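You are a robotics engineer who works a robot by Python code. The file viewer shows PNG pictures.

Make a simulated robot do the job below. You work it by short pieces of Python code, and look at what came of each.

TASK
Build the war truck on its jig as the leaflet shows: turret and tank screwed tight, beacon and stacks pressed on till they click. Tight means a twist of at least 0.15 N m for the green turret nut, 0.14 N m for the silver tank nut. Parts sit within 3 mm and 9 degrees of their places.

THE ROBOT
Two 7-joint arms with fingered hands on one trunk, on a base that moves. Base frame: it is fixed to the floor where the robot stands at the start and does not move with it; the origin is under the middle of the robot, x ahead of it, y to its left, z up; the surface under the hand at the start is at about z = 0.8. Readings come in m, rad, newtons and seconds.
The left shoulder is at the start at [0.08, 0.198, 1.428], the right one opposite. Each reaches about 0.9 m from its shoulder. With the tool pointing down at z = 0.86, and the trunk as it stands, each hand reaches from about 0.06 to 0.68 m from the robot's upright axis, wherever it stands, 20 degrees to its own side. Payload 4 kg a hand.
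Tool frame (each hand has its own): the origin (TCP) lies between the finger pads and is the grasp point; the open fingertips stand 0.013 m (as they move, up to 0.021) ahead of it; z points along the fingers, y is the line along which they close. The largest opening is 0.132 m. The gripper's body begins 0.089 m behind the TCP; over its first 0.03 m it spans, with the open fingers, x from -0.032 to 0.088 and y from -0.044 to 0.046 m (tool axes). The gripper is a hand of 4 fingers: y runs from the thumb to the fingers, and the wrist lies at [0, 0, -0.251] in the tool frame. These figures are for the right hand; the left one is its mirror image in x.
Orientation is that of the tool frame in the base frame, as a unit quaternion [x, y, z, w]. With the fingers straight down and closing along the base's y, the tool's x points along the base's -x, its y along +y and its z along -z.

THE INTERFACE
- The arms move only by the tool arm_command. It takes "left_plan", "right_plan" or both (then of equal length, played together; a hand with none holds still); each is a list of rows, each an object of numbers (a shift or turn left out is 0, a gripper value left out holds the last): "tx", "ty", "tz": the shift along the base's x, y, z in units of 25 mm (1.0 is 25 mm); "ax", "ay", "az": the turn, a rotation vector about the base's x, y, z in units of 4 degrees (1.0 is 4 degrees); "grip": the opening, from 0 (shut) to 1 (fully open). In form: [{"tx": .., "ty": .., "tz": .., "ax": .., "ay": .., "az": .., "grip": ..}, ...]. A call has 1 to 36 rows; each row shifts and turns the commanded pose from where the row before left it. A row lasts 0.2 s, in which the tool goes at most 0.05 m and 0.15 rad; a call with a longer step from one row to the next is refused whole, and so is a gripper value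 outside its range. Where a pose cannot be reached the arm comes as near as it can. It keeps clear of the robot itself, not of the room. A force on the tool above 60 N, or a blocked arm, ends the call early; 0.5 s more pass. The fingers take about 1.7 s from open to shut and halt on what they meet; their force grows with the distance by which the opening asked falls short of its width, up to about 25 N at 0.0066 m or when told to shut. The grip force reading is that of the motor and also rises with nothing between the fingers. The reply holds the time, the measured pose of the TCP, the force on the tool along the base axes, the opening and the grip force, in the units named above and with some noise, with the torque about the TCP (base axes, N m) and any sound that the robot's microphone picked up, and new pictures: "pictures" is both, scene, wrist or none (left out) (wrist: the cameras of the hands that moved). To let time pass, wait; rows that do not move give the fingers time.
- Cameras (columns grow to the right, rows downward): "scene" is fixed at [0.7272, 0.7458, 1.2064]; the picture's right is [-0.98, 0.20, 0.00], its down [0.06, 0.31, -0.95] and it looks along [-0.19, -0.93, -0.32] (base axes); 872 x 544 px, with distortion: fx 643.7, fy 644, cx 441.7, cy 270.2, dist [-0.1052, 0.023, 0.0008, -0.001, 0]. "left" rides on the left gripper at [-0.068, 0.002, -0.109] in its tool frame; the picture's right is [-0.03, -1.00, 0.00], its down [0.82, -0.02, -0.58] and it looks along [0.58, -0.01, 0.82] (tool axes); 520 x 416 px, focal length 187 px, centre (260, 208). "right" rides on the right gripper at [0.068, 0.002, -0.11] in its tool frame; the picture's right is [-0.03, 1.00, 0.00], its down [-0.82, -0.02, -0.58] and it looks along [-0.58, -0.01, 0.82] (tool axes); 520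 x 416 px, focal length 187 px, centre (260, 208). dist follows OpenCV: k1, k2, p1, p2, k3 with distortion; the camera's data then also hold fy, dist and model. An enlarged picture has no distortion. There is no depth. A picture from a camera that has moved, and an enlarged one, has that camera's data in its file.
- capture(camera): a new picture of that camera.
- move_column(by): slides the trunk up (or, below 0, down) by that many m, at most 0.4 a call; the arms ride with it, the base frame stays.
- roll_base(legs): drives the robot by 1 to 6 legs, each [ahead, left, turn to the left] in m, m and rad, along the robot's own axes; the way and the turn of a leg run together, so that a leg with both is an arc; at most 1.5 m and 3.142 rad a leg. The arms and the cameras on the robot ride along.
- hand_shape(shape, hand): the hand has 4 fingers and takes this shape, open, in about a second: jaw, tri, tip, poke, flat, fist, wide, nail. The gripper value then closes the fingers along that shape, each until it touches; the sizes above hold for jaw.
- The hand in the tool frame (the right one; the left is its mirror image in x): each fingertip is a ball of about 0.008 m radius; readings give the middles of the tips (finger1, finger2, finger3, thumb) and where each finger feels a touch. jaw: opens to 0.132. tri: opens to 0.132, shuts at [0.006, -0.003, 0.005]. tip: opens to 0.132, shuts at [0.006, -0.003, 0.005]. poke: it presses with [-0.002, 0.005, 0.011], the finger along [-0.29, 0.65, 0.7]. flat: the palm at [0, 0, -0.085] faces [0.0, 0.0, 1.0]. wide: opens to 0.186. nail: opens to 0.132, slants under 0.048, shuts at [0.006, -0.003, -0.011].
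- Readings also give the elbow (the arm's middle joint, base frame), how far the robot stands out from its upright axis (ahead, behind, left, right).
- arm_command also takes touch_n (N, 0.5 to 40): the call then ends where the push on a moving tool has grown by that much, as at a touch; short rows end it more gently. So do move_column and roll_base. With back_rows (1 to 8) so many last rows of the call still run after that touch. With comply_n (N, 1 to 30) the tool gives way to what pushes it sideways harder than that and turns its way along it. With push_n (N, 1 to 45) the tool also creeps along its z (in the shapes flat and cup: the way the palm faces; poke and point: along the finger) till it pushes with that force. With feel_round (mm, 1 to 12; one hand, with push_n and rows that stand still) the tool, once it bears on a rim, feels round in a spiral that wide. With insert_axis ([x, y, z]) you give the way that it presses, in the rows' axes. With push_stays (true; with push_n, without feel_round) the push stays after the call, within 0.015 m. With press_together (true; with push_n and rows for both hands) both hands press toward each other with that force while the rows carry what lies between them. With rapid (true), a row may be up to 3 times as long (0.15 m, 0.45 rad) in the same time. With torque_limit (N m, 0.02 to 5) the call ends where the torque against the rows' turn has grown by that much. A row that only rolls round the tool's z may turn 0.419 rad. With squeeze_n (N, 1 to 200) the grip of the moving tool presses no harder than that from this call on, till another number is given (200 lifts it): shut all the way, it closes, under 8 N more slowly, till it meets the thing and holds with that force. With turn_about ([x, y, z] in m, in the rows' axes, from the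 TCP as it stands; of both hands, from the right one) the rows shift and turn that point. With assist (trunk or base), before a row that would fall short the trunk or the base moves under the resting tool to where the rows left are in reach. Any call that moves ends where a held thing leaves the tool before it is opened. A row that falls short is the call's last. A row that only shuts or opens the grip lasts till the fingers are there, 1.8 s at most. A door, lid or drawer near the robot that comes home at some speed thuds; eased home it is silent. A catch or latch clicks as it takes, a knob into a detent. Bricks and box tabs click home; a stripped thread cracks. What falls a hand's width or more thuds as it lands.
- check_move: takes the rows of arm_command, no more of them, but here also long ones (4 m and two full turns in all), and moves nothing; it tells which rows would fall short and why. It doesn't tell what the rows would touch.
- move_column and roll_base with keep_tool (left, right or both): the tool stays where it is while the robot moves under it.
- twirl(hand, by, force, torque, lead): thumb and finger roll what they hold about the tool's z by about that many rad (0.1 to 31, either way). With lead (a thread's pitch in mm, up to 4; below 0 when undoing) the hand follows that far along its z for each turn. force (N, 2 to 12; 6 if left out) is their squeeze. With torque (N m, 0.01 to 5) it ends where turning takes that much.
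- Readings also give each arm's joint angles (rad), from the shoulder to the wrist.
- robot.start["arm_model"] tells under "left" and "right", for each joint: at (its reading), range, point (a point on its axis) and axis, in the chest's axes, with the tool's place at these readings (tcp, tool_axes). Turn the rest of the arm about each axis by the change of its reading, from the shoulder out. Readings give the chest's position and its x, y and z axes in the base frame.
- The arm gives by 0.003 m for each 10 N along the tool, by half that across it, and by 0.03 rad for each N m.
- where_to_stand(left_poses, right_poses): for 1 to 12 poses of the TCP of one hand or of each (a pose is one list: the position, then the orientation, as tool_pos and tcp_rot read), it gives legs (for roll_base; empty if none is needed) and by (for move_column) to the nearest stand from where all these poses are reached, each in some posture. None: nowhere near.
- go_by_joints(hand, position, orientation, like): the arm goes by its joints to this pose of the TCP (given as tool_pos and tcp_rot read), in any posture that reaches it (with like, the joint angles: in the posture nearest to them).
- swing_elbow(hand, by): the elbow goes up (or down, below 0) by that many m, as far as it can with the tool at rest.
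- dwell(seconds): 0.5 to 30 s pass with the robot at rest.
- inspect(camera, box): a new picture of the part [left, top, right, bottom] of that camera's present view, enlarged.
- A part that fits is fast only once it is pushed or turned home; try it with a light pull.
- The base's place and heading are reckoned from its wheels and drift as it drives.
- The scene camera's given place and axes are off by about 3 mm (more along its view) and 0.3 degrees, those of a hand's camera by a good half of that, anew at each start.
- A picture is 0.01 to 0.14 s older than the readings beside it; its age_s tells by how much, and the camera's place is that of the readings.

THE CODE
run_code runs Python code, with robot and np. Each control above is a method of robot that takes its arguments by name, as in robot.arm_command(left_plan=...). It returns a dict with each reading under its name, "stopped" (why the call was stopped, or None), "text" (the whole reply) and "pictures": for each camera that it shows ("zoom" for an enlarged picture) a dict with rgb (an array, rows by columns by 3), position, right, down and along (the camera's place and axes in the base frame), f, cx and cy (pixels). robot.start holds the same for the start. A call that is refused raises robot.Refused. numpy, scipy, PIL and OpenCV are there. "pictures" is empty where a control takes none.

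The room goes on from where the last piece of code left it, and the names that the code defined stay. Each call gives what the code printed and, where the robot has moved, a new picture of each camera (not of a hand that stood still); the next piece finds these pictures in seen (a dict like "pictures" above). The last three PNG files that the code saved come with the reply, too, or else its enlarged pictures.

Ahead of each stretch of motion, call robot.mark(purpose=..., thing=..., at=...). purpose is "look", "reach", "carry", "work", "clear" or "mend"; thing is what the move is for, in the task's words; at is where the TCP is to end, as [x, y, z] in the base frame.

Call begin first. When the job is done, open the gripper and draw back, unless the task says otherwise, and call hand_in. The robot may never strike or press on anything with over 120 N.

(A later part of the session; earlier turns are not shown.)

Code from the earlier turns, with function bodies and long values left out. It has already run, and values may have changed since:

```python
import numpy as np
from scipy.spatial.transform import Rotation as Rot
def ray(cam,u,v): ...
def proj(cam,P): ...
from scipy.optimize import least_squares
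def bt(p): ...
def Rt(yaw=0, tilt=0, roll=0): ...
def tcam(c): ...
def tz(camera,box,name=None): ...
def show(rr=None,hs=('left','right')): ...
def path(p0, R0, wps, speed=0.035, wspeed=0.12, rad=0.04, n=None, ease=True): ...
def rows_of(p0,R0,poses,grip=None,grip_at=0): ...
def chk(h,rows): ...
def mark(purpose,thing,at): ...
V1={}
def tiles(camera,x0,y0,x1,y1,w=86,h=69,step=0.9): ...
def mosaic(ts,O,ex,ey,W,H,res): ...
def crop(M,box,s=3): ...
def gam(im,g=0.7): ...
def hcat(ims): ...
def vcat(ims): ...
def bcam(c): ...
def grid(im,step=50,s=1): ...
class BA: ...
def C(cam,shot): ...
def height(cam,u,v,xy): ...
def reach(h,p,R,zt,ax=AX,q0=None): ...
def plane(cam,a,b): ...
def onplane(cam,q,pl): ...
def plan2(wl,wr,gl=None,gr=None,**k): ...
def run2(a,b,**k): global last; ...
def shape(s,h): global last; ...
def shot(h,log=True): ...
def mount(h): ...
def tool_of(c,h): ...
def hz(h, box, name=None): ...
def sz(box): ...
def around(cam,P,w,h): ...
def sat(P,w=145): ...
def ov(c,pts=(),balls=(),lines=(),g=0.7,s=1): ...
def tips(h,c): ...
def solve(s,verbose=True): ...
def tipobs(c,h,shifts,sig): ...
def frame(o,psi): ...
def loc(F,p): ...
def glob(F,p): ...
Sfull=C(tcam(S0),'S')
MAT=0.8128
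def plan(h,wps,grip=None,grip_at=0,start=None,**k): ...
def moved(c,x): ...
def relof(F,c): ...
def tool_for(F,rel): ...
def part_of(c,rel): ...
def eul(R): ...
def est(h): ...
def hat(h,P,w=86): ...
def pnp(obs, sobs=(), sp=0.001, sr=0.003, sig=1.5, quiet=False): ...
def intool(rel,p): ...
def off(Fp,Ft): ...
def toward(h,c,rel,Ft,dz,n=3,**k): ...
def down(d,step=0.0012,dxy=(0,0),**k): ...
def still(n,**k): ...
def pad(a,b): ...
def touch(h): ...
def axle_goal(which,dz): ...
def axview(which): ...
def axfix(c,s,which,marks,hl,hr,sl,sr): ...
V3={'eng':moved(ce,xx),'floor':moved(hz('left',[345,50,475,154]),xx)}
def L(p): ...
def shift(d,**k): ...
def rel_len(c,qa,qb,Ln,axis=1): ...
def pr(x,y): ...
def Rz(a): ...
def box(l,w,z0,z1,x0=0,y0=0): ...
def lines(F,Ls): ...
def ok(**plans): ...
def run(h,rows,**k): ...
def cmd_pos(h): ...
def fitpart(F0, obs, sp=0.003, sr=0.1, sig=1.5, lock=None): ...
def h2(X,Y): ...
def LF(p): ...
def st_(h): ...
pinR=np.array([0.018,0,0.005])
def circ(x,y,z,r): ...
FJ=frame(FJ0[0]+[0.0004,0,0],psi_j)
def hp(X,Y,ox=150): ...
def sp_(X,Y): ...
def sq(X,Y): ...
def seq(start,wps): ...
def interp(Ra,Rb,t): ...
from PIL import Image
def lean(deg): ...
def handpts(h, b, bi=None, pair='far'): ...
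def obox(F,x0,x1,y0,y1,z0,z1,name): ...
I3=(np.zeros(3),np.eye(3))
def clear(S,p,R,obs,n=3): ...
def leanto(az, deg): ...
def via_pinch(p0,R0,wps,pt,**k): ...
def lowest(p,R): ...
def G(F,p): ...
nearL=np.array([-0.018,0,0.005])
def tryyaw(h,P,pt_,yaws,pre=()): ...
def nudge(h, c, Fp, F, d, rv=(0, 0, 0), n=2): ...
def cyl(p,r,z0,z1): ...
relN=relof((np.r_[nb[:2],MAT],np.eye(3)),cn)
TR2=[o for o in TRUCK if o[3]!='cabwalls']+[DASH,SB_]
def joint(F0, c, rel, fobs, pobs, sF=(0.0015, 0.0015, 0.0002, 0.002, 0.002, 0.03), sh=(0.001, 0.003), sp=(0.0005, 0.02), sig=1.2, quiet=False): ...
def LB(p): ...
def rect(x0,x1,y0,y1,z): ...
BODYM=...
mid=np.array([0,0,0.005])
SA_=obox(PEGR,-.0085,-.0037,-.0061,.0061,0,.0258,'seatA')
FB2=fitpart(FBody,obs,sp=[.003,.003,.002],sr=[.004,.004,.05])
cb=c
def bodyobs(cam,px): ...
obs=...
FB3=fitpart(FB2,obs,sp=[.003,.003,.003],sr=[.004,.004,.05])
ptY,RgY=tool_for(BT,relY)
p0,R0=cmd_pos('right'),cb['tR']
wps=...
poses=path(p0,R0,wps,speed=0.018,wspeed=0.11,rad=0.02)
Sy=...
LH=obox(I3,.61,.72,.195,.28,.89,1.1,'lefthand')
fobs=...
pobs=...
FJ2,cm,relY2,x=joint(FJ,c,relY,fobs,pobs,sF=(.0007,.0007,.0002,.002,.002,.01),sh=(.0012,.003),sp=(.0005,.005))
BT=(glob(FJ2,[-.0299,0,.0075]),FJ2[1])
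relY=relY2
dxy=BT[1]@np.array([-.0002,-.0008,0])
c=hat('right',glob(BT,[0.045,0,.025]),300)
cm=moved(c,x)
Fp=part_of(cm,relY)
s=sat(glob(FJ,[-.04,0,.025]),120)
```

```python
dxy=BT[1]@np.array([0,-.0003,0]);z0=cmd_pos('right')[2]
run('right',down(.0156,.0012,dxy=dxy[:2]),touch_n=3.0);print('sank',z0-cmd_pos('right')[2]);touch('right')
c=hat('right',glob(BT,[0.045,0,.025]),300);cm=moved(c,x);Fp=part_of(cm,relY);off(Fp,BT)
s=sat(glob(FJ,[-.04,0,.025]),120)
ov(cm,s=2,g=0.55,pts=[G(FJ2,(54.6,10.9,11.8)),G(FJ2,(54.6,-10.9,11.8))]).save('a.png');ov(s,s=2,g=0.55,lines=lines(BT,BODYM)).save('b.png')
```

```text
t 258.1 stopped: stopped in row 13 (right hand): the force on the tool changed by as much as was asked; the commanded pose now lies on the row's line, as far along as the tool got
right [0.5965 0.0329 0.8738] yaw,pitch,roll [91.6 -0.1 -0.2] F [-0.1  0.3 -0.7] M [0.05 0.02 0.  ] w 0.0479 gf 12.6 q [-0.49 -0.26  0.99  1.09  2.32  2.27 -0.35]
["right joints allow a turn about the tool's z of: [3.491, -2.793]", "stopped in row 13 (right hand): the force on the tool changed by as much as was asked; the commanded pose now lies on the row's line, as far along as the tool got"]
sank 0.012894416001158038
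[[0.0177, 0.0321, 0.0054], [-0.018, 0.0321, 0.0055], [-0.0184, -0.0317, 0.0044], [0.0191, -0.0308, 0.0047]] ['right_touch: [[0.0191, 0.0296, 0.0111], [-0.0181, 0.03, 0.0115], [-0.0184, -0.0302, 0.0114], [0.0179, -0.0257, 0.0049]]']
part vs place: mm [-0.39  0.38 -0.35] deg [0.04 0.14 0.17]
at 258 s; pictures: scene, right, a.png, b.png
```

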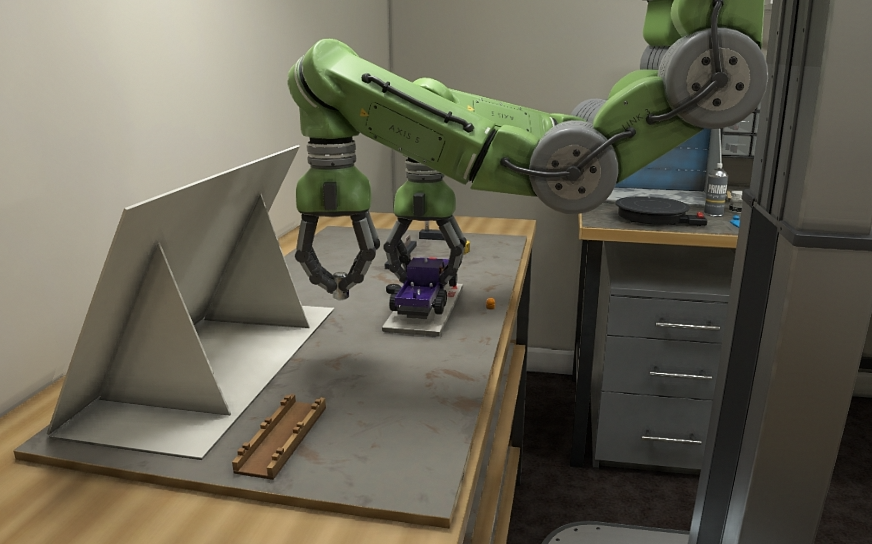

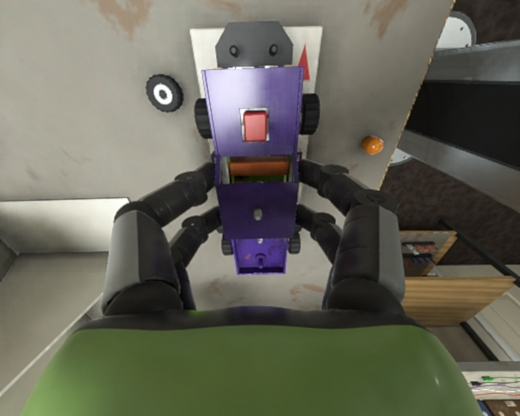

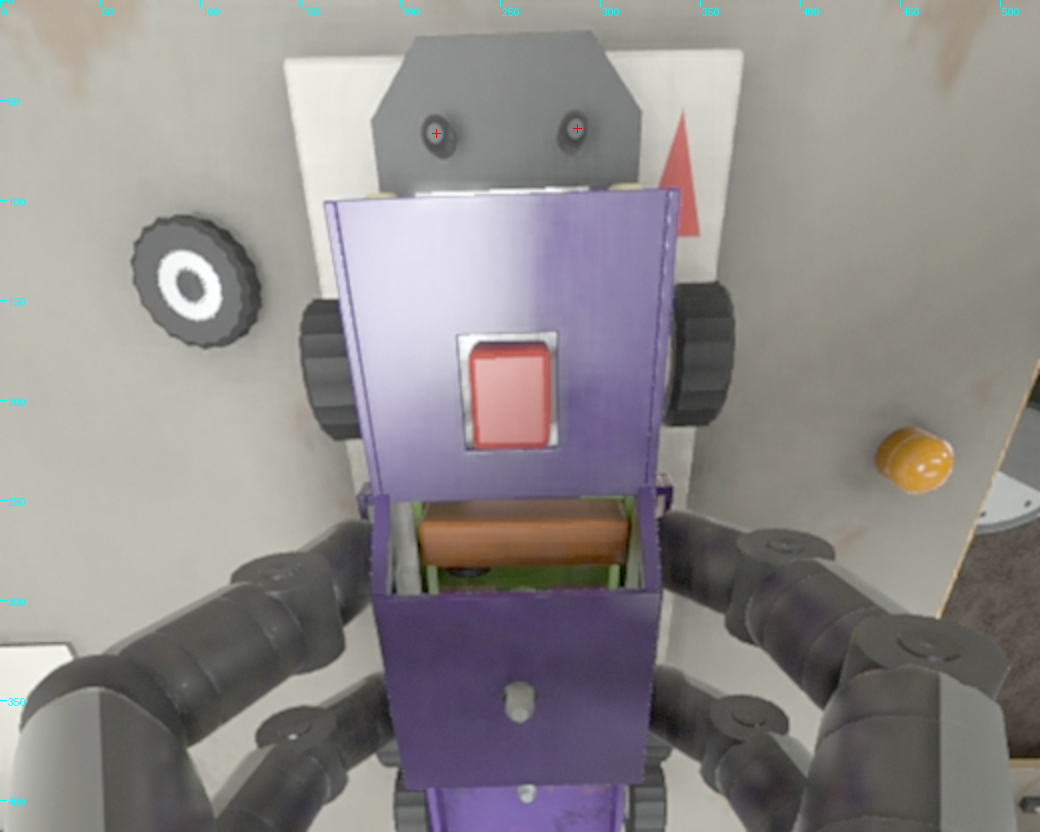

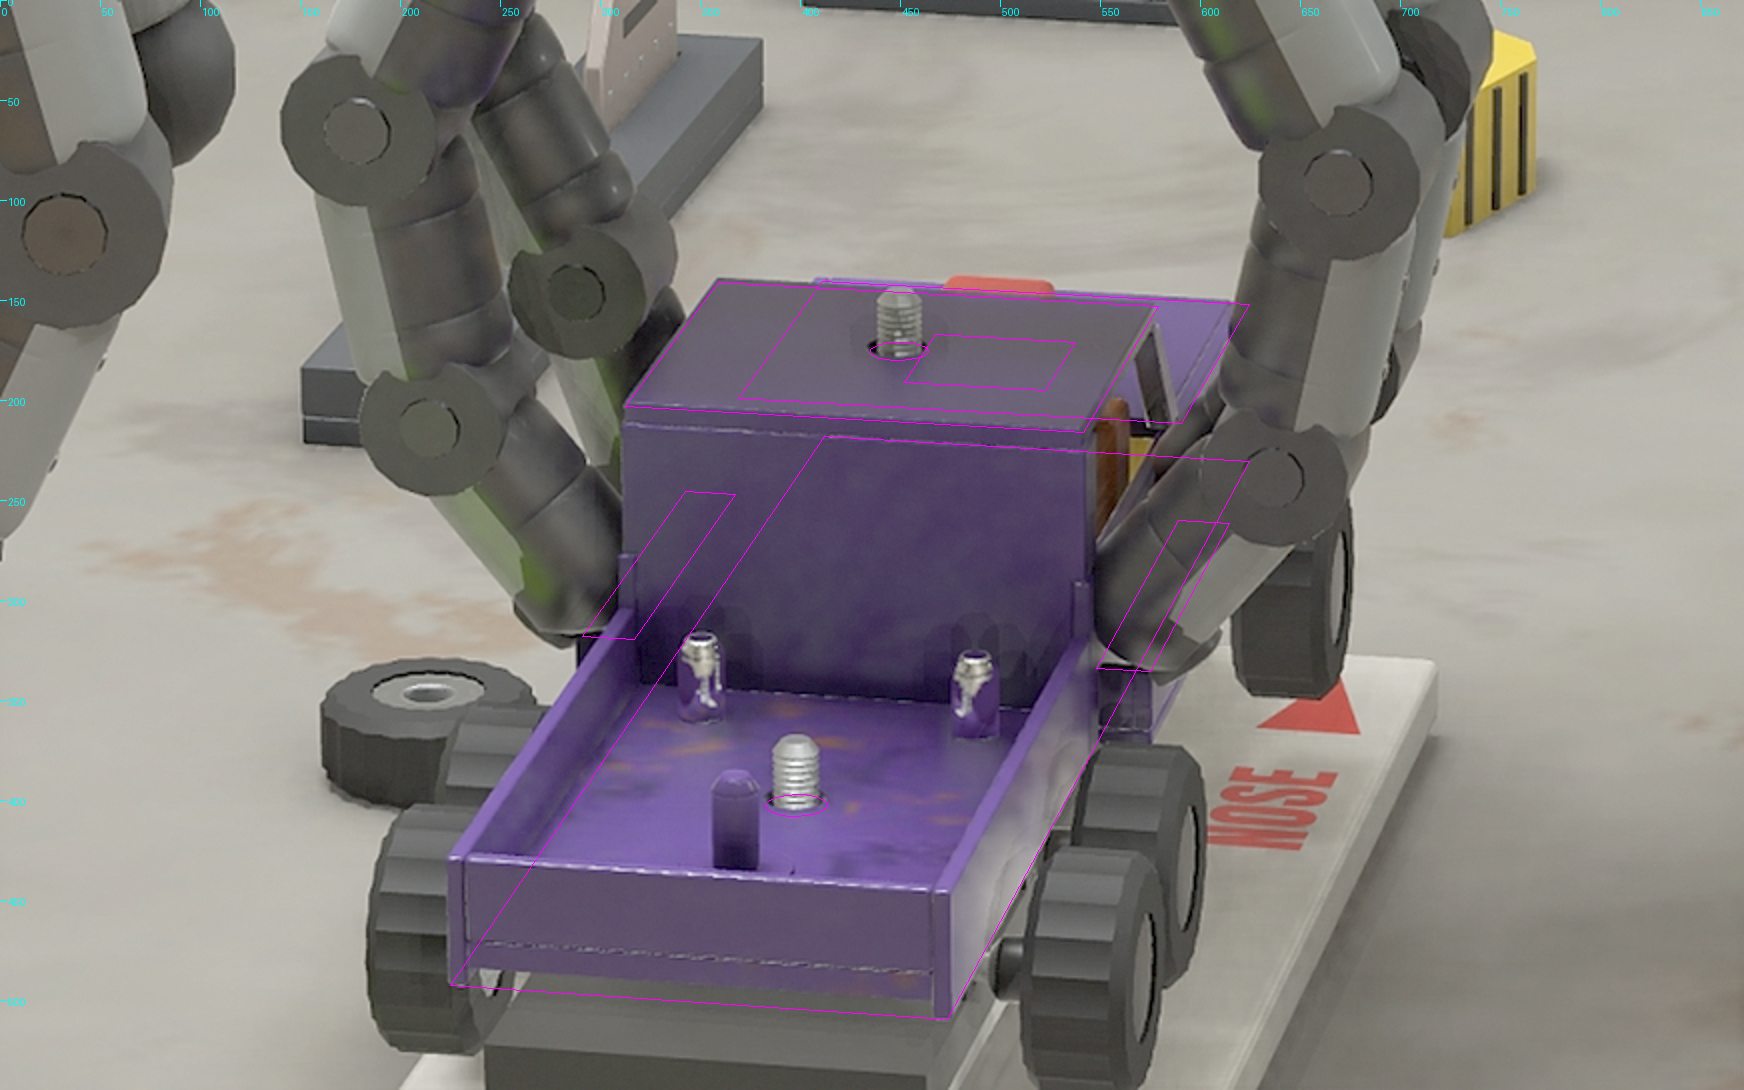

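```python
mark('clear','body',ptY+[0,0,0.07])
run('right',[dict(grip=0.53)]+still(2));touch('right')
s=sat(glob(FJ,[-.04,0,.025]),120);ov(s,s=1,g=0.55,lines=lines(BT,BODYM)).save('b.png')
tn=sat(np.array([0.859,0.007,0.822]),60)
cr=hat('right',np.array([0.859,0.007,0.822]),50)
hcat([ov(tn,g=0.55),ov(cr,g=0.55)]).save('a.png')
```

```text
t 259.8 stopped: None
right [0.5967 0.031  0.8751] yaw,pitch,roll [91.6 -0.1 -0.2] F [ 0.  -0.6 -0.3] M [0.02 0.01 0.  ] w 0.0691 gf 0.0 q [-0.49 -0.26  0.99  1.09  2.32  2.27 -0.35]
["right joints allow a turn about the tool's z of: [3.491, -2.793]"]
[[0.0178, 0.0426, 0.0053], [-0.0175, 0.0429, 0.0051], [-0.0181, -0.0431, 0.0047], [0.0189, -0.042, 0.0051]] []
at 260 s; pictures: scene, right, b.png, a.png
```

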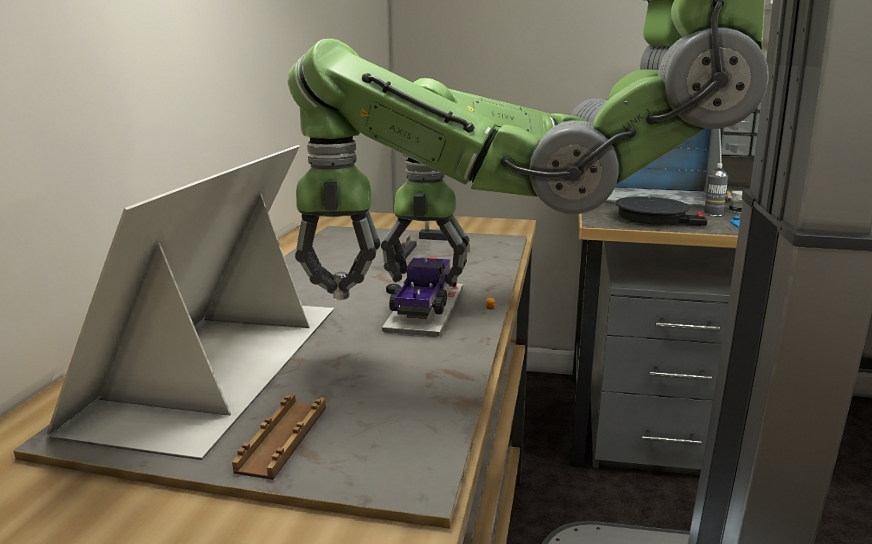

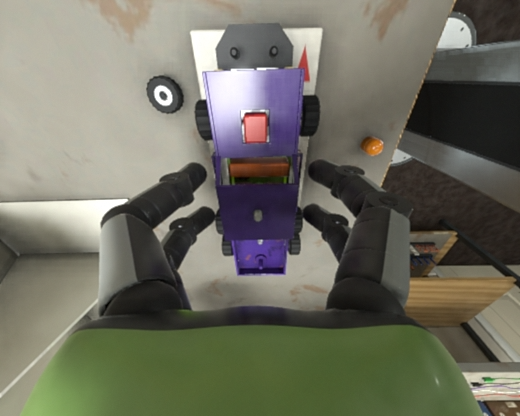

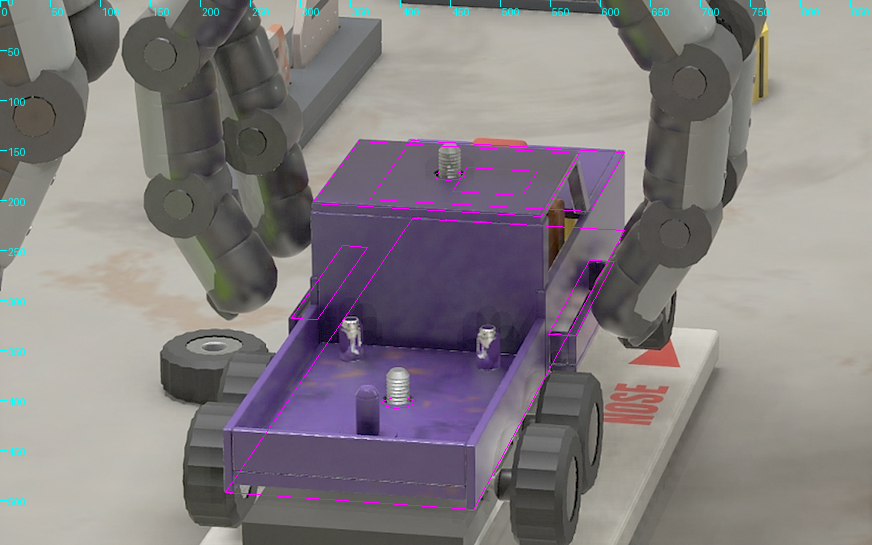

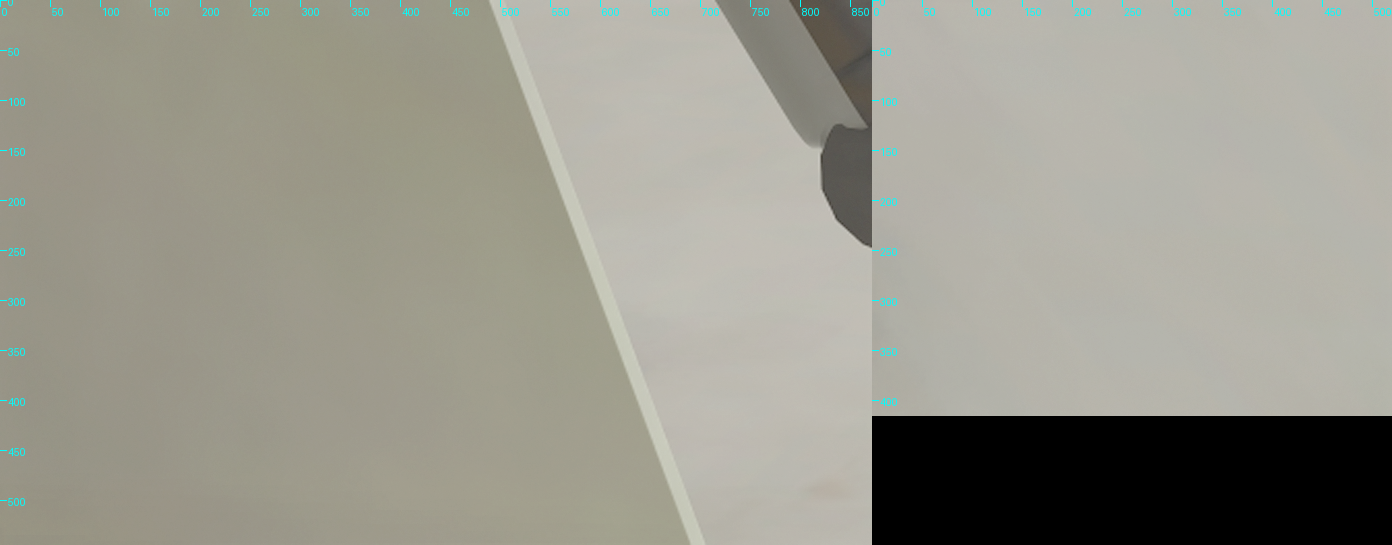

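```python
T0=np.array([0.859,0.007,0.822])
for nm,D in(('V1',V1),('V3',V3)):
    for k,v in D.items():
        if isinstance(v,dict) and 'position' in v:
            q=proj(v,T0)
            if 0<q[0]<520 and 0<q[1]<416 and (T0-v['position'])@v['along']>0: print(nm,k,q.round(),round(v['f']))
full=shot('right',False);print(proj(full,T0),proj(shot('left',False),T0))
v=C(V1['seats'],'L1');q=proj(v,T0)
ov(v,s=2,g=0.55).save('a.png')
```

```text
V1 Rfull [390. 273.] 187
V1 nut_l [ 70. 186.] 1215
V1 nut_l2 [158. 167.] 1127
V1 body_l2 [ 38. 137.] 1127
V3 nut3 [275. 217.] 1127
[-45.6639 138.4808] [-135.9842 -759.105 ]
at 260 s; pictures: a.png
```

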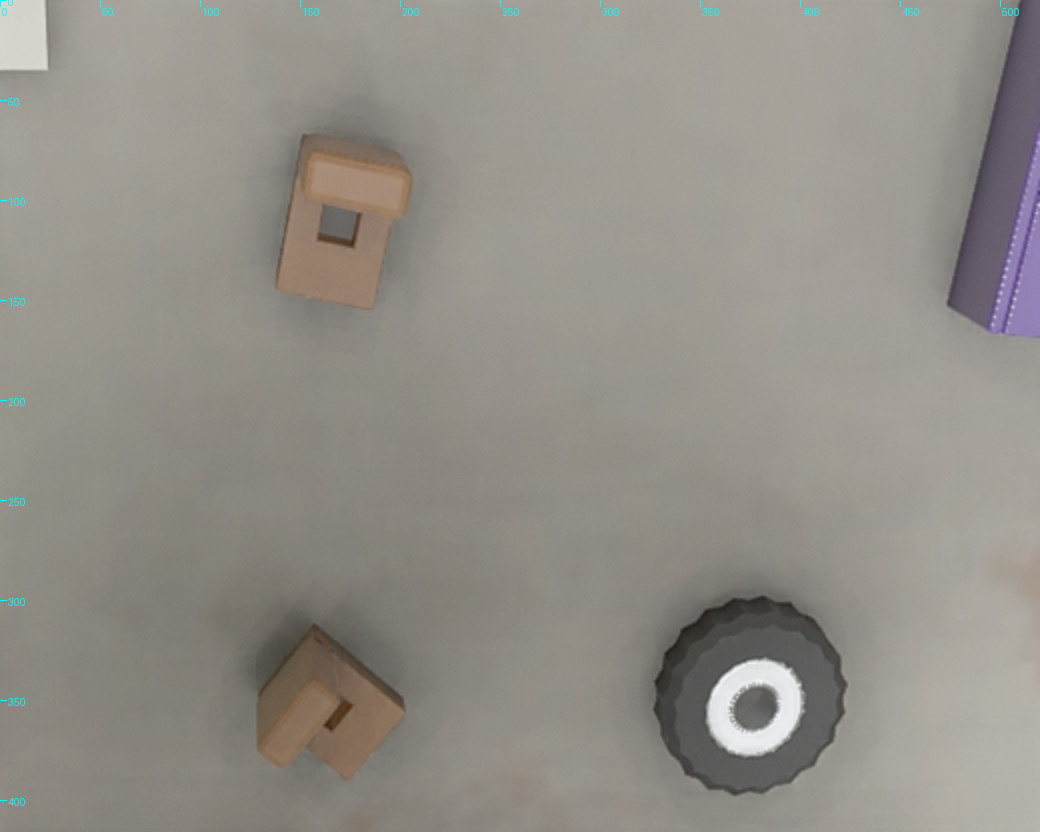

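```python
n1=C(V1['nut_l2'],'L1');n3=V3['nut3'];print(n1['position'],n3['position'])
def crop(im,q,r): return im.crop((int(q[0]-r),int(q[1]-r),int(q[0]+r),int(q[1]+r)))
ims=[]
for v in(n1,n3):
    q=proj(v,T0);ims.append(crop(ov(v,s=4,g=0.5,lines=cyl(T0,.013,MAT,MAT+.009)),q*4,440));print(q)
hcat(ims).save('a.png')
```

```text
[0.941  0.2613 1.2243] [0.5939 0.0958 1.0228]
[176.1432 165.3526]
[275.4625 216.8048]
at 260 s; pictures: a.png
```

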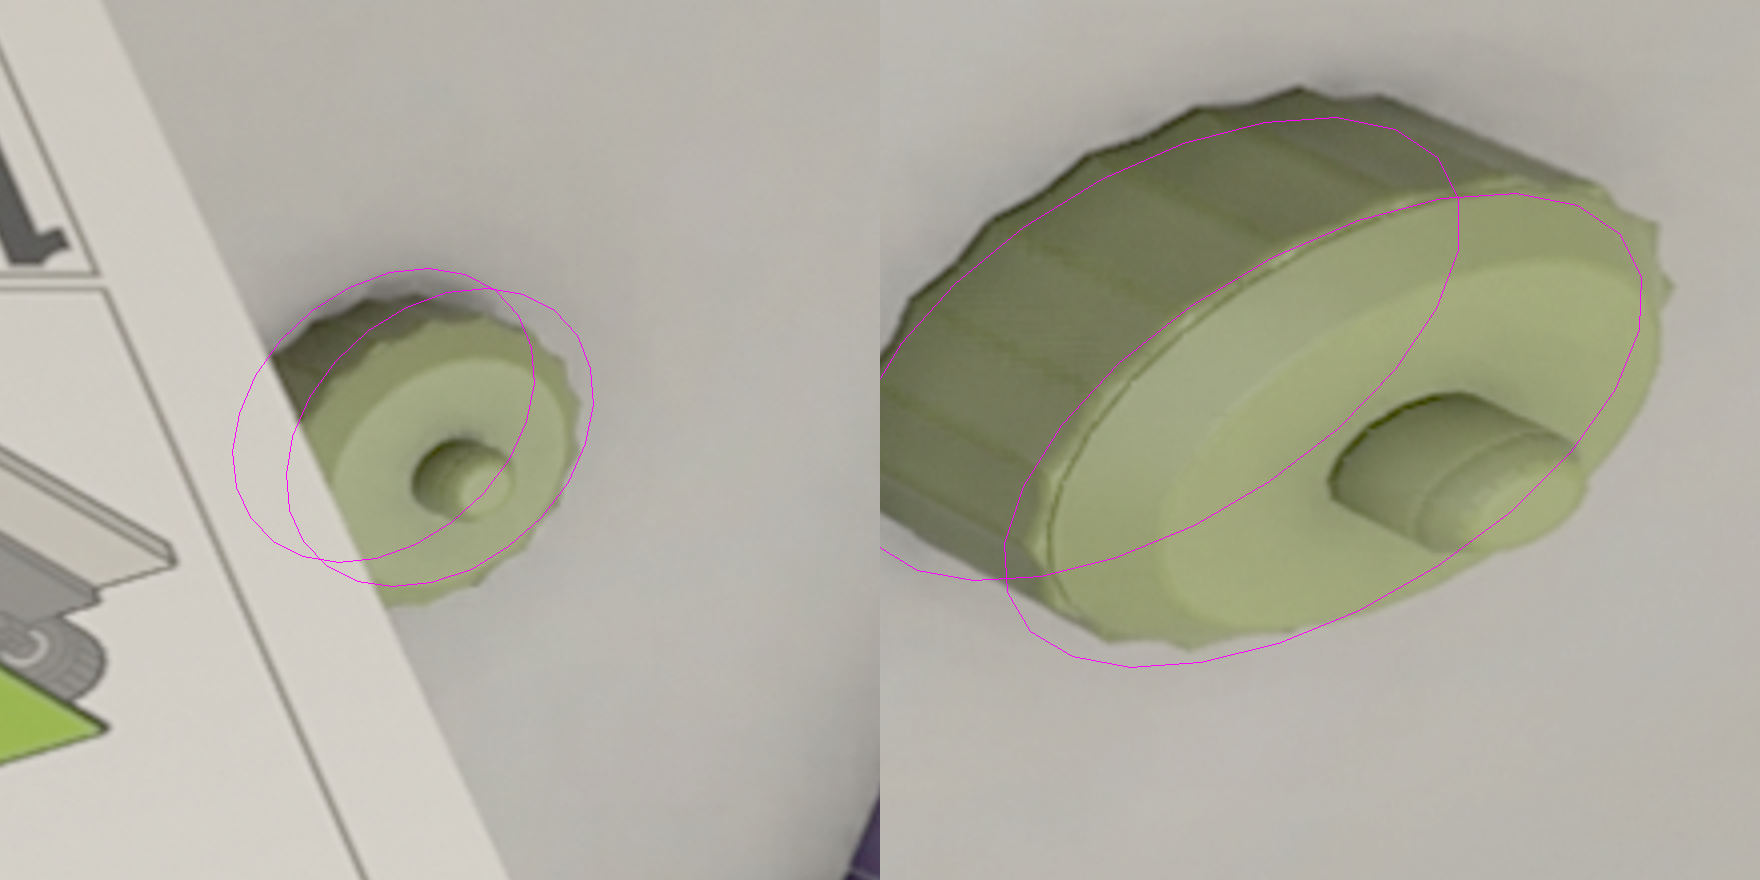

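```python
pl47=(np.array([0,.47,0]),np.array([0,1.,0]));b0=onplane(Sfull,(48,430),pl47);b1=onplane(Sfull,(124,209),pl47);print(b0,b1)
ez=(b1-b0)/np.linalg.norm(b1-b0);ex=np.cross([0,1,0],ez);FBo=(np.r_[b0[0],0,b0[2]],np.array([ex,[0,1,0],ez]).T)
BOARD=[obox(FBo,-.006,.002,.067,.47,0,np.linalg.norm(b1-b0),'board'),obox(I3,.74,.93,.067,.47,MAT,MAT+.006,'standbase')]
TN=np.array([0.8590,0.0062,MAT])
p0,R0=st_('right');St=handpts('right',0.028)+[(np.array([0,0,-.251]),.056)]
for az,th in[(180,15),(215,15),(220,17),(225,20),(215,12)]:
    R=leanto(az,th);p=TN+[0,0,.0095]-R@pinR
    t=robot.check_move(right_plan=rows_of(p0,R0,[(p0+[0,0,.06],R0),(p+[0,0,.06],R),(p+[0,0,.03],R),(p,R)]))['text'].split('\n')[0][:200]
    print(az,th,t,clear(St,p,R,BOARD,1),clear(St,p+[0,0,.04],R,BOARD,1)[0][:2])
STUD=glob(FJ2,[-.0837,0,.0182]);POST=glob(FJ2,[-.0301,0,.0504])
pl0,Rl0=st_('left')
def ringcheck(h,p0,R0,Pc,pt_,yaws,th,pre=()):
    Rs=[Rz(y)@(Rt(0,-th) if h=='left' else Rt(0,th)) for y in yaws]
    return robot.check_move(**{h+'_plan':rows_of(p0,R0,list(pre)+[(Pc-R@pt_,R) for R in Rs])})['text'].split('\n')[0][:260]
print('idle up?',(Rt(0,-10)@np.array([.036,0,0])).round(4),(Rt(0,10)@np.array([-.036,0,0])).round(4))
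for th in(0,8,12):
    print(th,ringcheck('left',pl0,Rl0,STUD+[0,0,.03],nearL,[290,300,310,280,240,200,160,120,80,40,20,0,-20,-40],th))
Image.new('RGB',(8,8)).save('a.png')
```

```text
[0.9421 0.47   0.8057] [0.7867 0.47   1.0704]
180 15 every row is in reach [(np.float64(2.5), 'board', [-18.0, 53.0, -36.0])] (np.float64(-3.7), 'board')
215 15 right hand would fall short: row 4 (row 4: joint 5 at its end (1 is at the shoulder); short by 0.025 m and 0.0 rad; the last pose is in reach with the trunk moved by -0.05 m; with assist the robot loo [(np.float64(13.3), 'standbase', [-18.0, 33.0, 1.0])] (np.float64(5.3), 'board')
220 17 right hand would fall short: row 3, 4 (row 3: joint 5 at its end (1 is at the shoulder); short by 0.005 m and 0.0 rad; the last pose is in reach with the trunk moved by -0.15 m; with assist the robot  [(np.float64(13.2), 'standbase', [-18.0, 31.0, 12.0])] (np.float64(10.5), 'board')
225 20 right hand would fall short: row 3, 4 (row 3: joint 5 at its end (1 is at the shoulder); short by 0.03 m and 0.0 rad; another posture of the arm reaches the last pose; with assist the robot looks for  [(np.float64(13.8), 'standbase', [-18.0, 31.0, 12.0])] (np.float64(17.3), 'board')
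215 12 right hand would fall short: row 3, 4 (row 3: joint 5 at its end (1 is at the shoulder); short by 0.01 m and 0.0 rad; the last pose is in reach with the trunk moved by -0.05 m; with assist the robot l [(np.float64(10.6), 'board', [-27.0, 41.0, -94.0])] (np.float64(2.2), 'board')
idle up? [-0.0355  0.      0.0063] [0.0355 0.     0.0063]
0 left hand would fall short: row 1, 2, 3, 4, 5, 6, 7, 8, 9, 10, 11, 12, 13, 14 (row 1: the arm would meet the other arm; short by 0.018 m and 0.017 rad; no clear posture reaches the last pose from here; it does with the base 0.1 m ahead and 0.0 to the left; it 
8 left hand would fall short: row 1, 2, 3, 4, 5, 6, 7, 8, 9, 10, 11, 12, 13, 14 (row 1: the arm would meet the other arm; short by 0.052 m and 0.052 rad; no clear posture reaches the last pose from here; it does with the base 0.1 m ahead and 0.0 to the left; it 
12 left hand would fall short: row 1, 2, 3, 4, 5, 6, 7, 8, 9, 10, 11, 12, 13, 14 (row 1: the arm would meet the other arm; short by 0.057 m and 0.087 rad; no clear posture reaches the last pose from here; it does with the base -0.071 m ahead and -0.071 to the lef
at 260 s; pictures: scene, a.png
```

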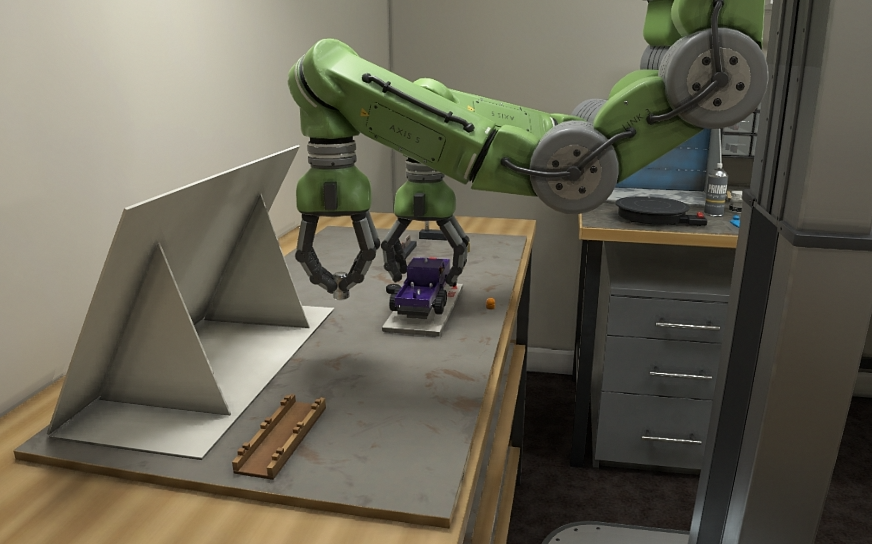

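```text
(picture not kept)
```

```python
WR=(np.array([0.72,-0.15,0.95]),Rt(60))
def ring2(Pc,yaws,th,pt_=nearL):
    Rs=[Rz(y)@Rt(0,-th) for y in yaws]
    a=still(2)+rows_of(pl0,Rl0,[(Pc-R@pt_,R) for R in Rs]);b=rows_of(p0,R0,[(p0+[0,0,.06],R0),WR]);a,b=pad(a,b)
    return robot.check_move(left_plan=a,right_plan=b)['text'].split('\n')[0][:200]
for th in(0,6,10):
    print(th,ring2(STUD+[0,0,.03],[290,300,310,280,240,200,160,120,80,40,20,0,-20,-40],th))
    print(th,ring2(STUD+[0,0,.03],[280,290,280,240,200,160,120,80,40,20,0,-20,-40],th))
Image.new('RGB',(8,8)).save('a.png')
```

```text
0 every row is in reach
0 every row is in reach
6 every row is in reach
6 every row is in reach
10 every row is in reach
10 every row is in reach
at 260 s; pictures: scene, a.png
```

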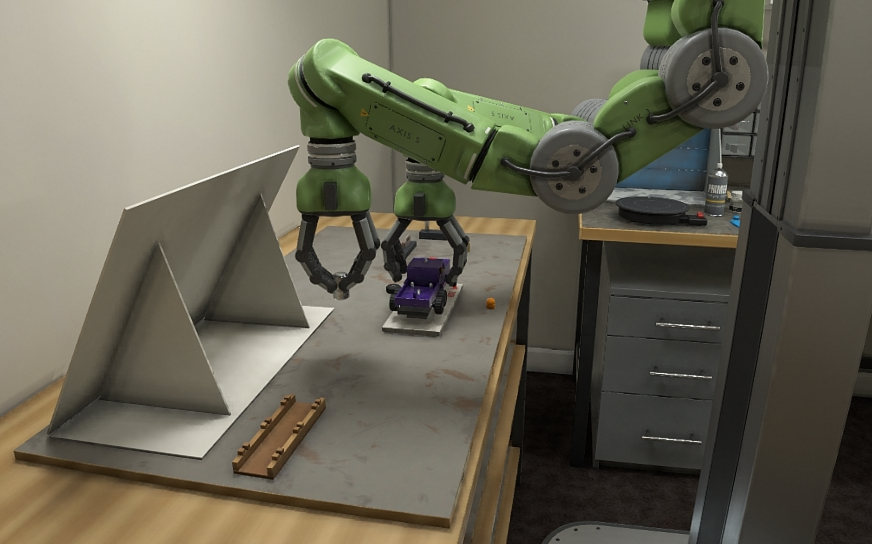

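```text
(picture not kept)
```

```python
cn=hat('left',glob(part_of(dict(tp=pl0,tR=Rl0),relN),[0,0,.025]),90)
RN=Rt(300)@(Rt(285).T@Rl0) ; upN=relN[1][:,2]
# keep the nut upright: turn the present hand about the vertical only
RN=Rz(15)@Rl0;pN=STUD+[0,0,.005]-RN@relN[0]
b=rows_of(p0,R0,path(p0,R0,[(p0+[0,0,.06],R0),WR],speed=0.025,rad=0.025),grip=0.30,grip_at=6)
a=still(5)+rows_of(pl0,Rl0,path(pl0,Rl0,[(pN+[0.002,0.004,0.028],RN),(pN,RN)],speed=0.018,rad=0.015))
a,b=pad(a,b);print(len(a))
if ok(left_plan=a,right_plan=b):
    mark('carry','tank nut',pN)
    run2(a,b);touch('left')
    c=hat('left',STUD+[0,0,.018],110);Fp=part_of(c,relN)
    s=sat(STUD+[0,0,.015],70)
    NUTM=circ(0,0,0,.0107)+circ(0,0,.0312,.0107)+circ(0,0,.0344,.0078)
    STM=circ(-.0837,0,.0182,.0014)+circ(-.0837,0,.0115,.00225)
    ov(c,s=2,g=0.55,lines=lines(Fp,NUTM)+lines(FJ2,STM)+lines(BT,BODYM)).save('a.png');ov(s,s=2,g=0.55,lines=lines(Fp,NUTM)+lines(FJ2,STM)).save('b.png')
    print(loc(FJ2,Fp[0])*1000)
```

```text
17
t 264.3 stopped: None
left [0.5877 0.1048 0.9029] yaw,pitch,roll [-59.6   0.5   0. ] F [ 0.1 -0.8  0. ] M [ 0.01  0.   -0.01] w 0.0138 gf 4.8 q [-0.37 -0.14  0.59  1.58  1.94  2.76  2.83]
right [ 0.7193 -0.1507  0.9488] yaw,pitch,roll [59.9  0.2  0. ] F [-0.5 -0.   1. ] M [-0.02 -0.01 -0.01] w 0.0383 gf 0.0 q [-0.01  0.06  1.    0.84  2.2   2.44 -0.4 ]
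["left joints allow a turn about the tool's z of: [6.283, -0.175]", "right joints allow a turn about the tool's z of: [3.665, -2.793]"]
[[-0.0172, 0.0171, 0.0045], [0.0178, 0.0081, 0.0034], [0.0183, -0.0085, 0.003], [-0.0173, -0.0158, 0.0061]] ['left_touch: [[-0.0209, 0.0117, 0.0059], -, -, [-0.0193, -0.0111, 0.0054]]']
[-85.0318   2.0466  24.0232]
at 264 s; pictures: scene, right, left, a.png, b.png
```

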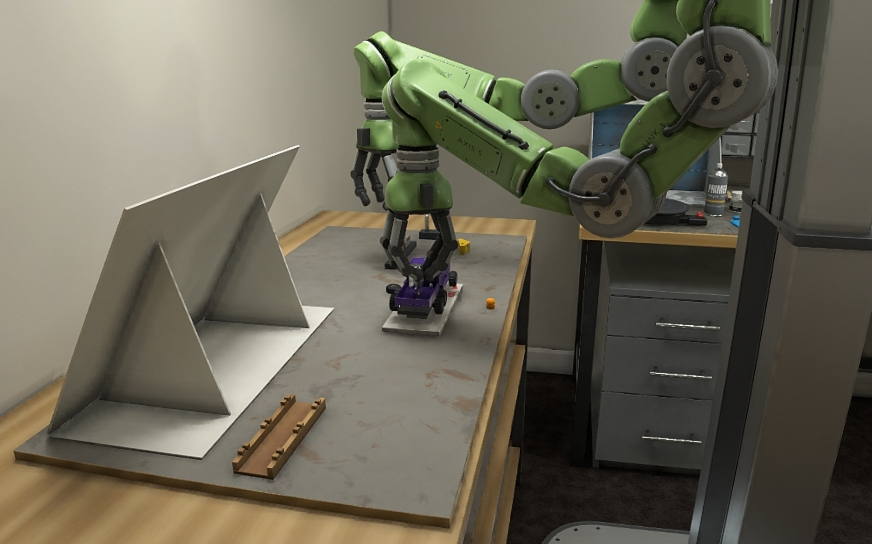

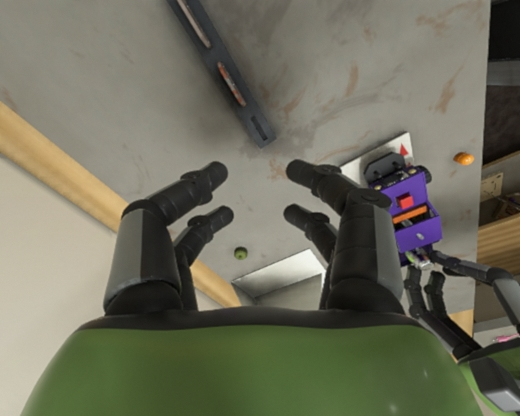

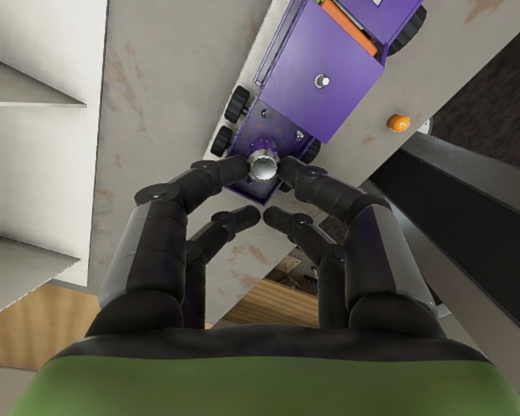

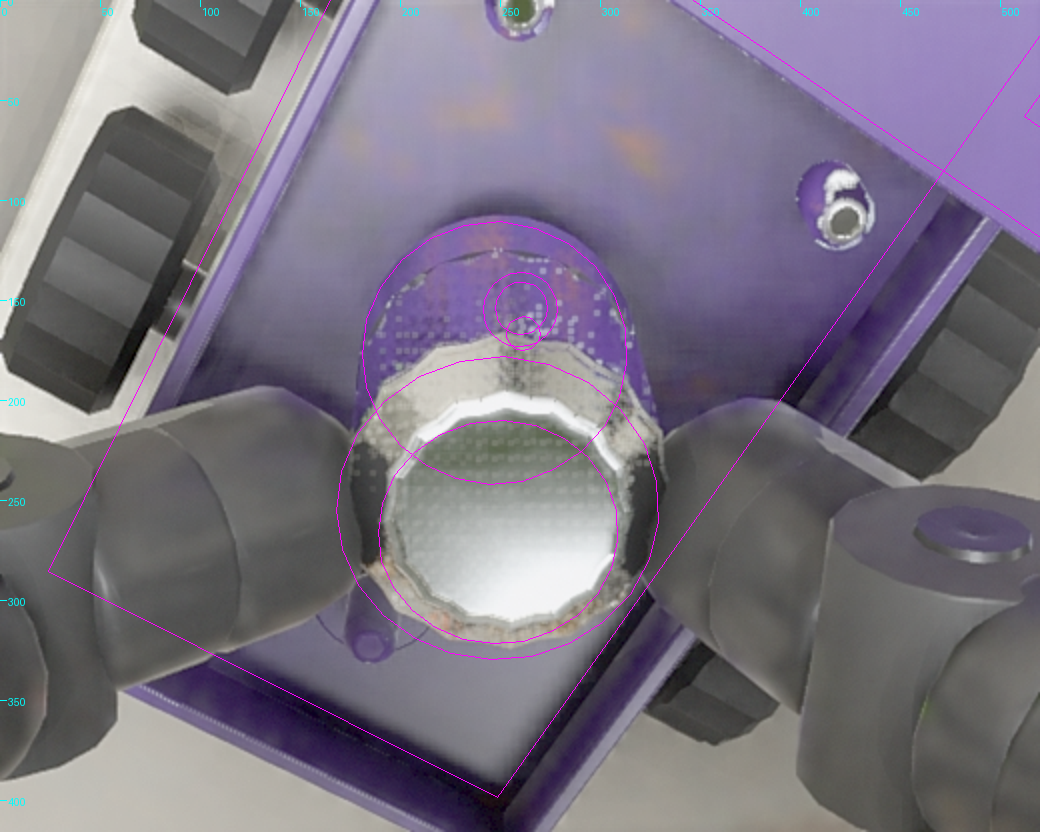

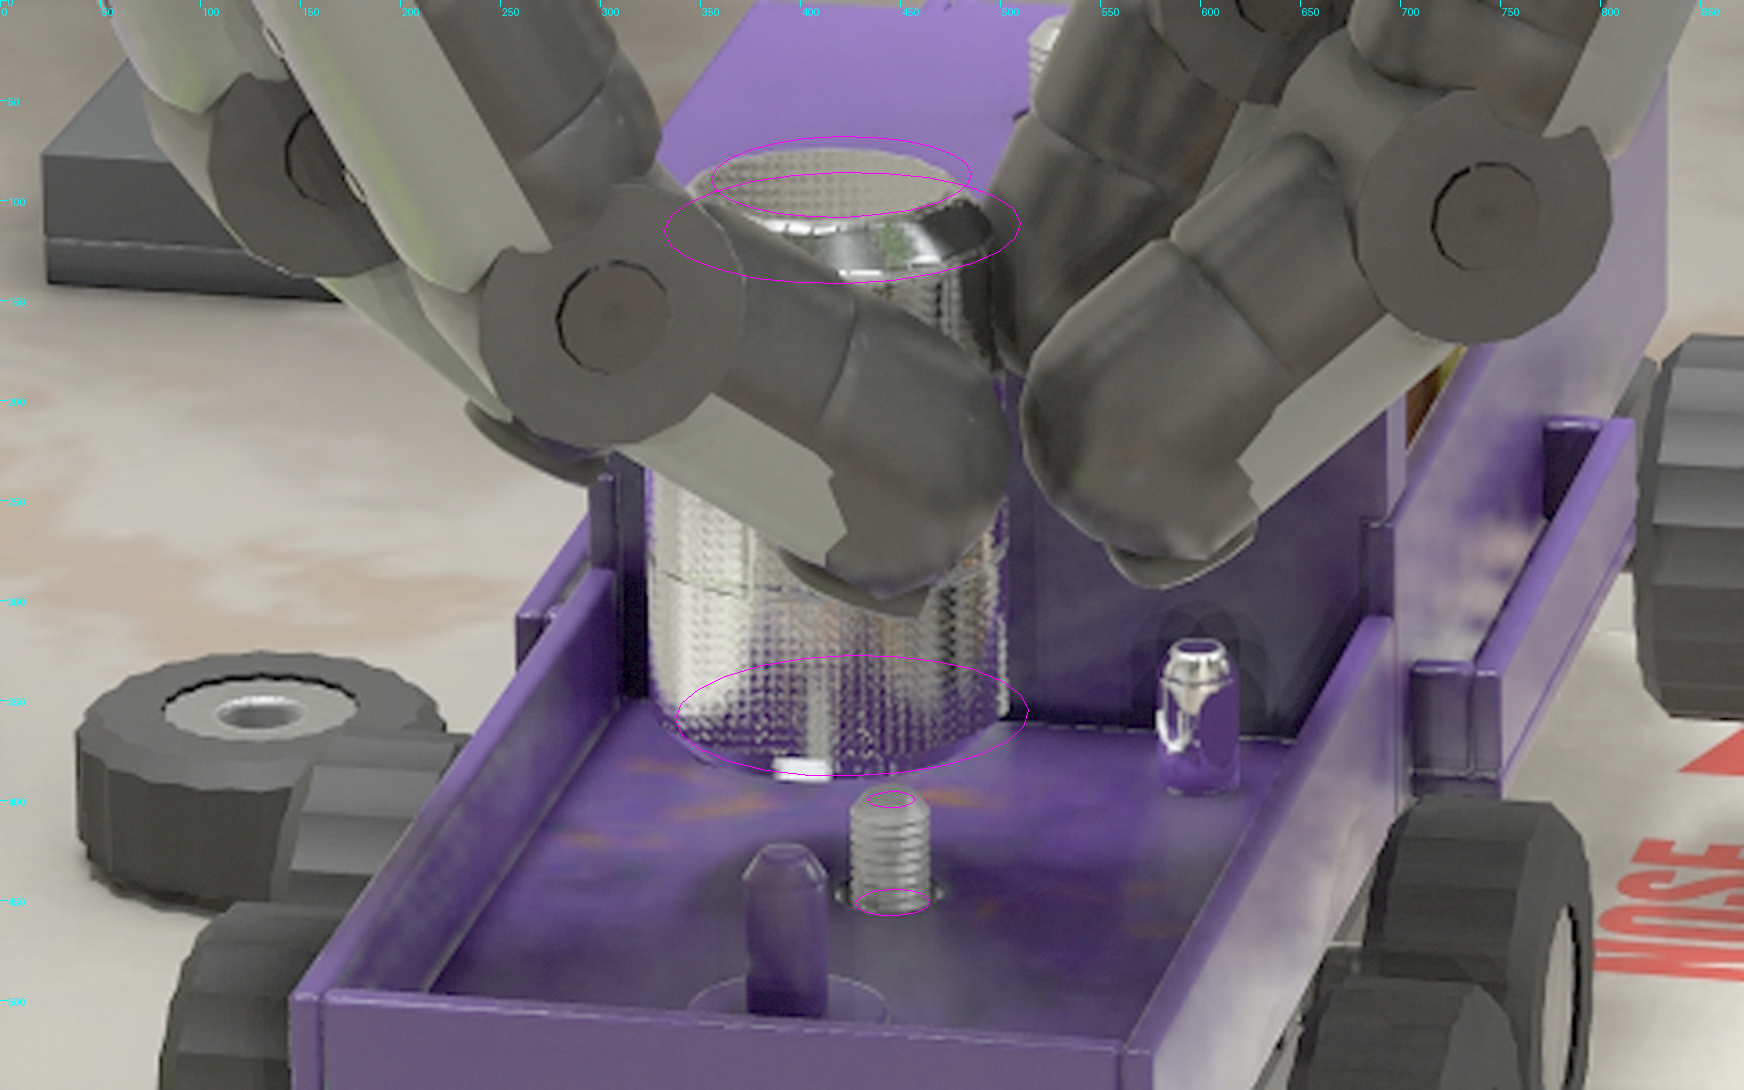

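```python
def resid(cam,F,A,Bq,q):
    if isinstance(A,str):
        if A=='cyl':   # silhouette of a cylinder of radius Bq about the frame's z
            o,d=ray(cam,*q);n=np.cross(d,F[1][:,2]);n/=np.linalg.norm(n);dist=abs((F[0]-o)@n)
            return [(dist-Bq/1000)*cam['f']/((F[0]-o)@cam['along'])]
        z,r=Bq;t=np.linspace(0,6.2832,181);pp=proj(cam,F[0]+np.c_[r*np.cos(t),r*np.sin(t),z+0*t]@F[1].T/1000)
        i=np.argmin(np.linalg.norm(pp[:-1]-q,axis=1));d=pp[i+1]-pp[i-1 if i else -2];d/=np.linalg.norm(d);w=np.array(q)-pp[i];return [d[0]*w[1]-d[1]*w[0]]
    a=proj(cam,G(F,A))
    if Bq is None: return list(a-q)
    b=proj(cam,G(F,Bq));d=(b-a)/np.linalg.norm(b-a);w=np.array(q)-a;return [d[0]*w[1]-d[1]*w[0]]
def joint(F0,c,rel,fobs,pobs,sF=(.0015,.0015,.0002,.002,.002,.03),sh=(.001,.003),sp=(.0005,.02),sig=1.2,quiet=False):
    def mk(x):
        F=(F0[0]+x[:3],Rot.from_rotvec(x[3:6]).as_matrix()@F0[1]);cm=moved(c,x[6:12])
        r=(rel[0]+x[12:15],Rot.from_rotvec(x[15:18]).as_matrix()@rel[1]);return F,cm,r
    def f(x):
        F,cm,r=mk(x);Fp=part_of(cm,r);o=[]
        for FF,obs in((F,fobs),(Fp,pobs)):
            for cam,A,Bq,q in obs: o+=resid(cm if isinstance(cam,str) else cam,FF,A,Bq,q)
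        return np.r_[np.array(o)/sig,x[:6]/np.array(sF),x[6:9]/sh[0],x[9:12]/sh[1],x[12:15]/sp[0],x[15:18]/sp[1]]
    so=least_squares(f,np.zeros(18),x_scale=1e-3,loss='soft_l1',f_scale=1.5,diff_step=None)
    if not quiet: print('res',(so.fun[:-18]*sig).round(1),'\nx',(so.x*1000).round(1))
    return (*mk(so.x),so.x[6:12])
BS=(BT[0]+[0,0,.0003],BT[1])
fobs=[('h',(-32,15,12.7),None,(260,6)),('h',(-32,-15,12.7),None,(423,110.5)),('h',(-81.5,0,17.6),None,(184.5,322.5)),('h',(-23.8,24.9,36.6),(-23.8,-24.9,36.6),(345,0)),('h',(-23.8,24.9,36.6),(-23.8,-24.9,36.6),(520,113.5)),
(s,(-32,-15,12.7),None,(598.5,323.5)),(s,(-81.5,0,17.6),None,(392.5,428)),(s,(-54,0,3.9),None,(445,446))]
pobs=[('h',(0,0,34.4),None,(252,255)),('h','circ',(31.2,10.7),(257,168)),('h','circ',(31.2,10.7),(255,323)),('h','circ',(0.5,10.7),(250,107)),('h','cyl',10.8,(180,180)),('h','cyl',10.8,(322,180)),
(s,'cyl',10.8,(324,330)),(s,'cyl',10.8,(504,330)),(s,'cyl',10.8,(323,240)),(s,'circ',(0.5,10.5),(412,391)),(s,'circ',(34.4,7.8),(410,74)),(s,'circ',(31.2,10.7),(430,139))]
BS2,cm,relN2,x=joint(BS,c,relN,fobs,pobs,sF=(.0005,.0005,.0004,.003,.003,.01),sh=(.0012,.003),sp=(.001,.04))
off(BS2,BS);Fp=part_of(cm,relN2);print('nut bottom',(loc(FJ2,Fp[0])*1000).round(2),'axis',np.degrees(FJ2[1].T@Fp[1][:,2])[:2].round(2),relN2[0])
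print('stud top by scene',loc(FJ2,onplane(s,(445,397),(STUD,FJ2[1][:,0])))*1000,'bed hole',loc(FJ2,G(BS2,(-54,0,3.9)))*1000)
print(cmd_pos('left'),cm['tp'])
Image.new('RGB',(8,8)).save('a.png')
```

```text
res [ 0.1 -5.1  0.7 -1.7  1.5  0.7 -0.6 -5.6  0.9  2.3  0.1 -8.2 -0.9  0.9  0.2  2.3 -1.5  1.3  0.7  0.3  1.3  1.4  0.5 -0.5  3.8 -0.1 -3.3] 
x [ 0.3  0.   0.5 -0.6  1.6  1.3  1.5  0.1 -1.2 -1.9  0.1  0.8 -0.6 -0.3 -0.1 -0.6 28.8  0. ]
part vs place: mm [-0.03  0.28  0.48] deg [-0.09 -0.03  0.08]
nut bottom [-84.36   3.54  22.94] axis [1.41 1.08] [-0.0199 -0.0004  0.0331]
stud top by scene [-83.7      0.0645  18.5651] bed hole [-83.9314   0.2113  12.1467]
[0.5867 0.1043 0.902 ] [0.5901 0.1056 0.9019]
at 264 s; pictures: scene, a.png
```

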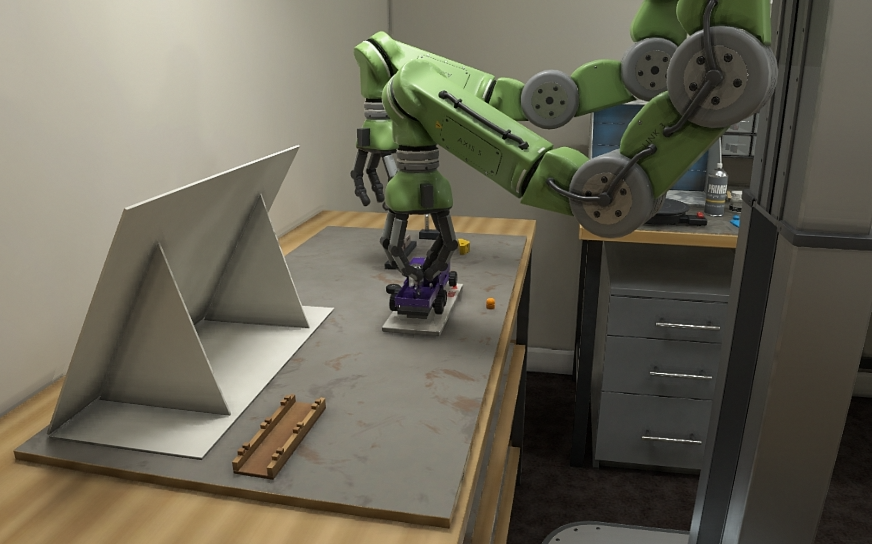

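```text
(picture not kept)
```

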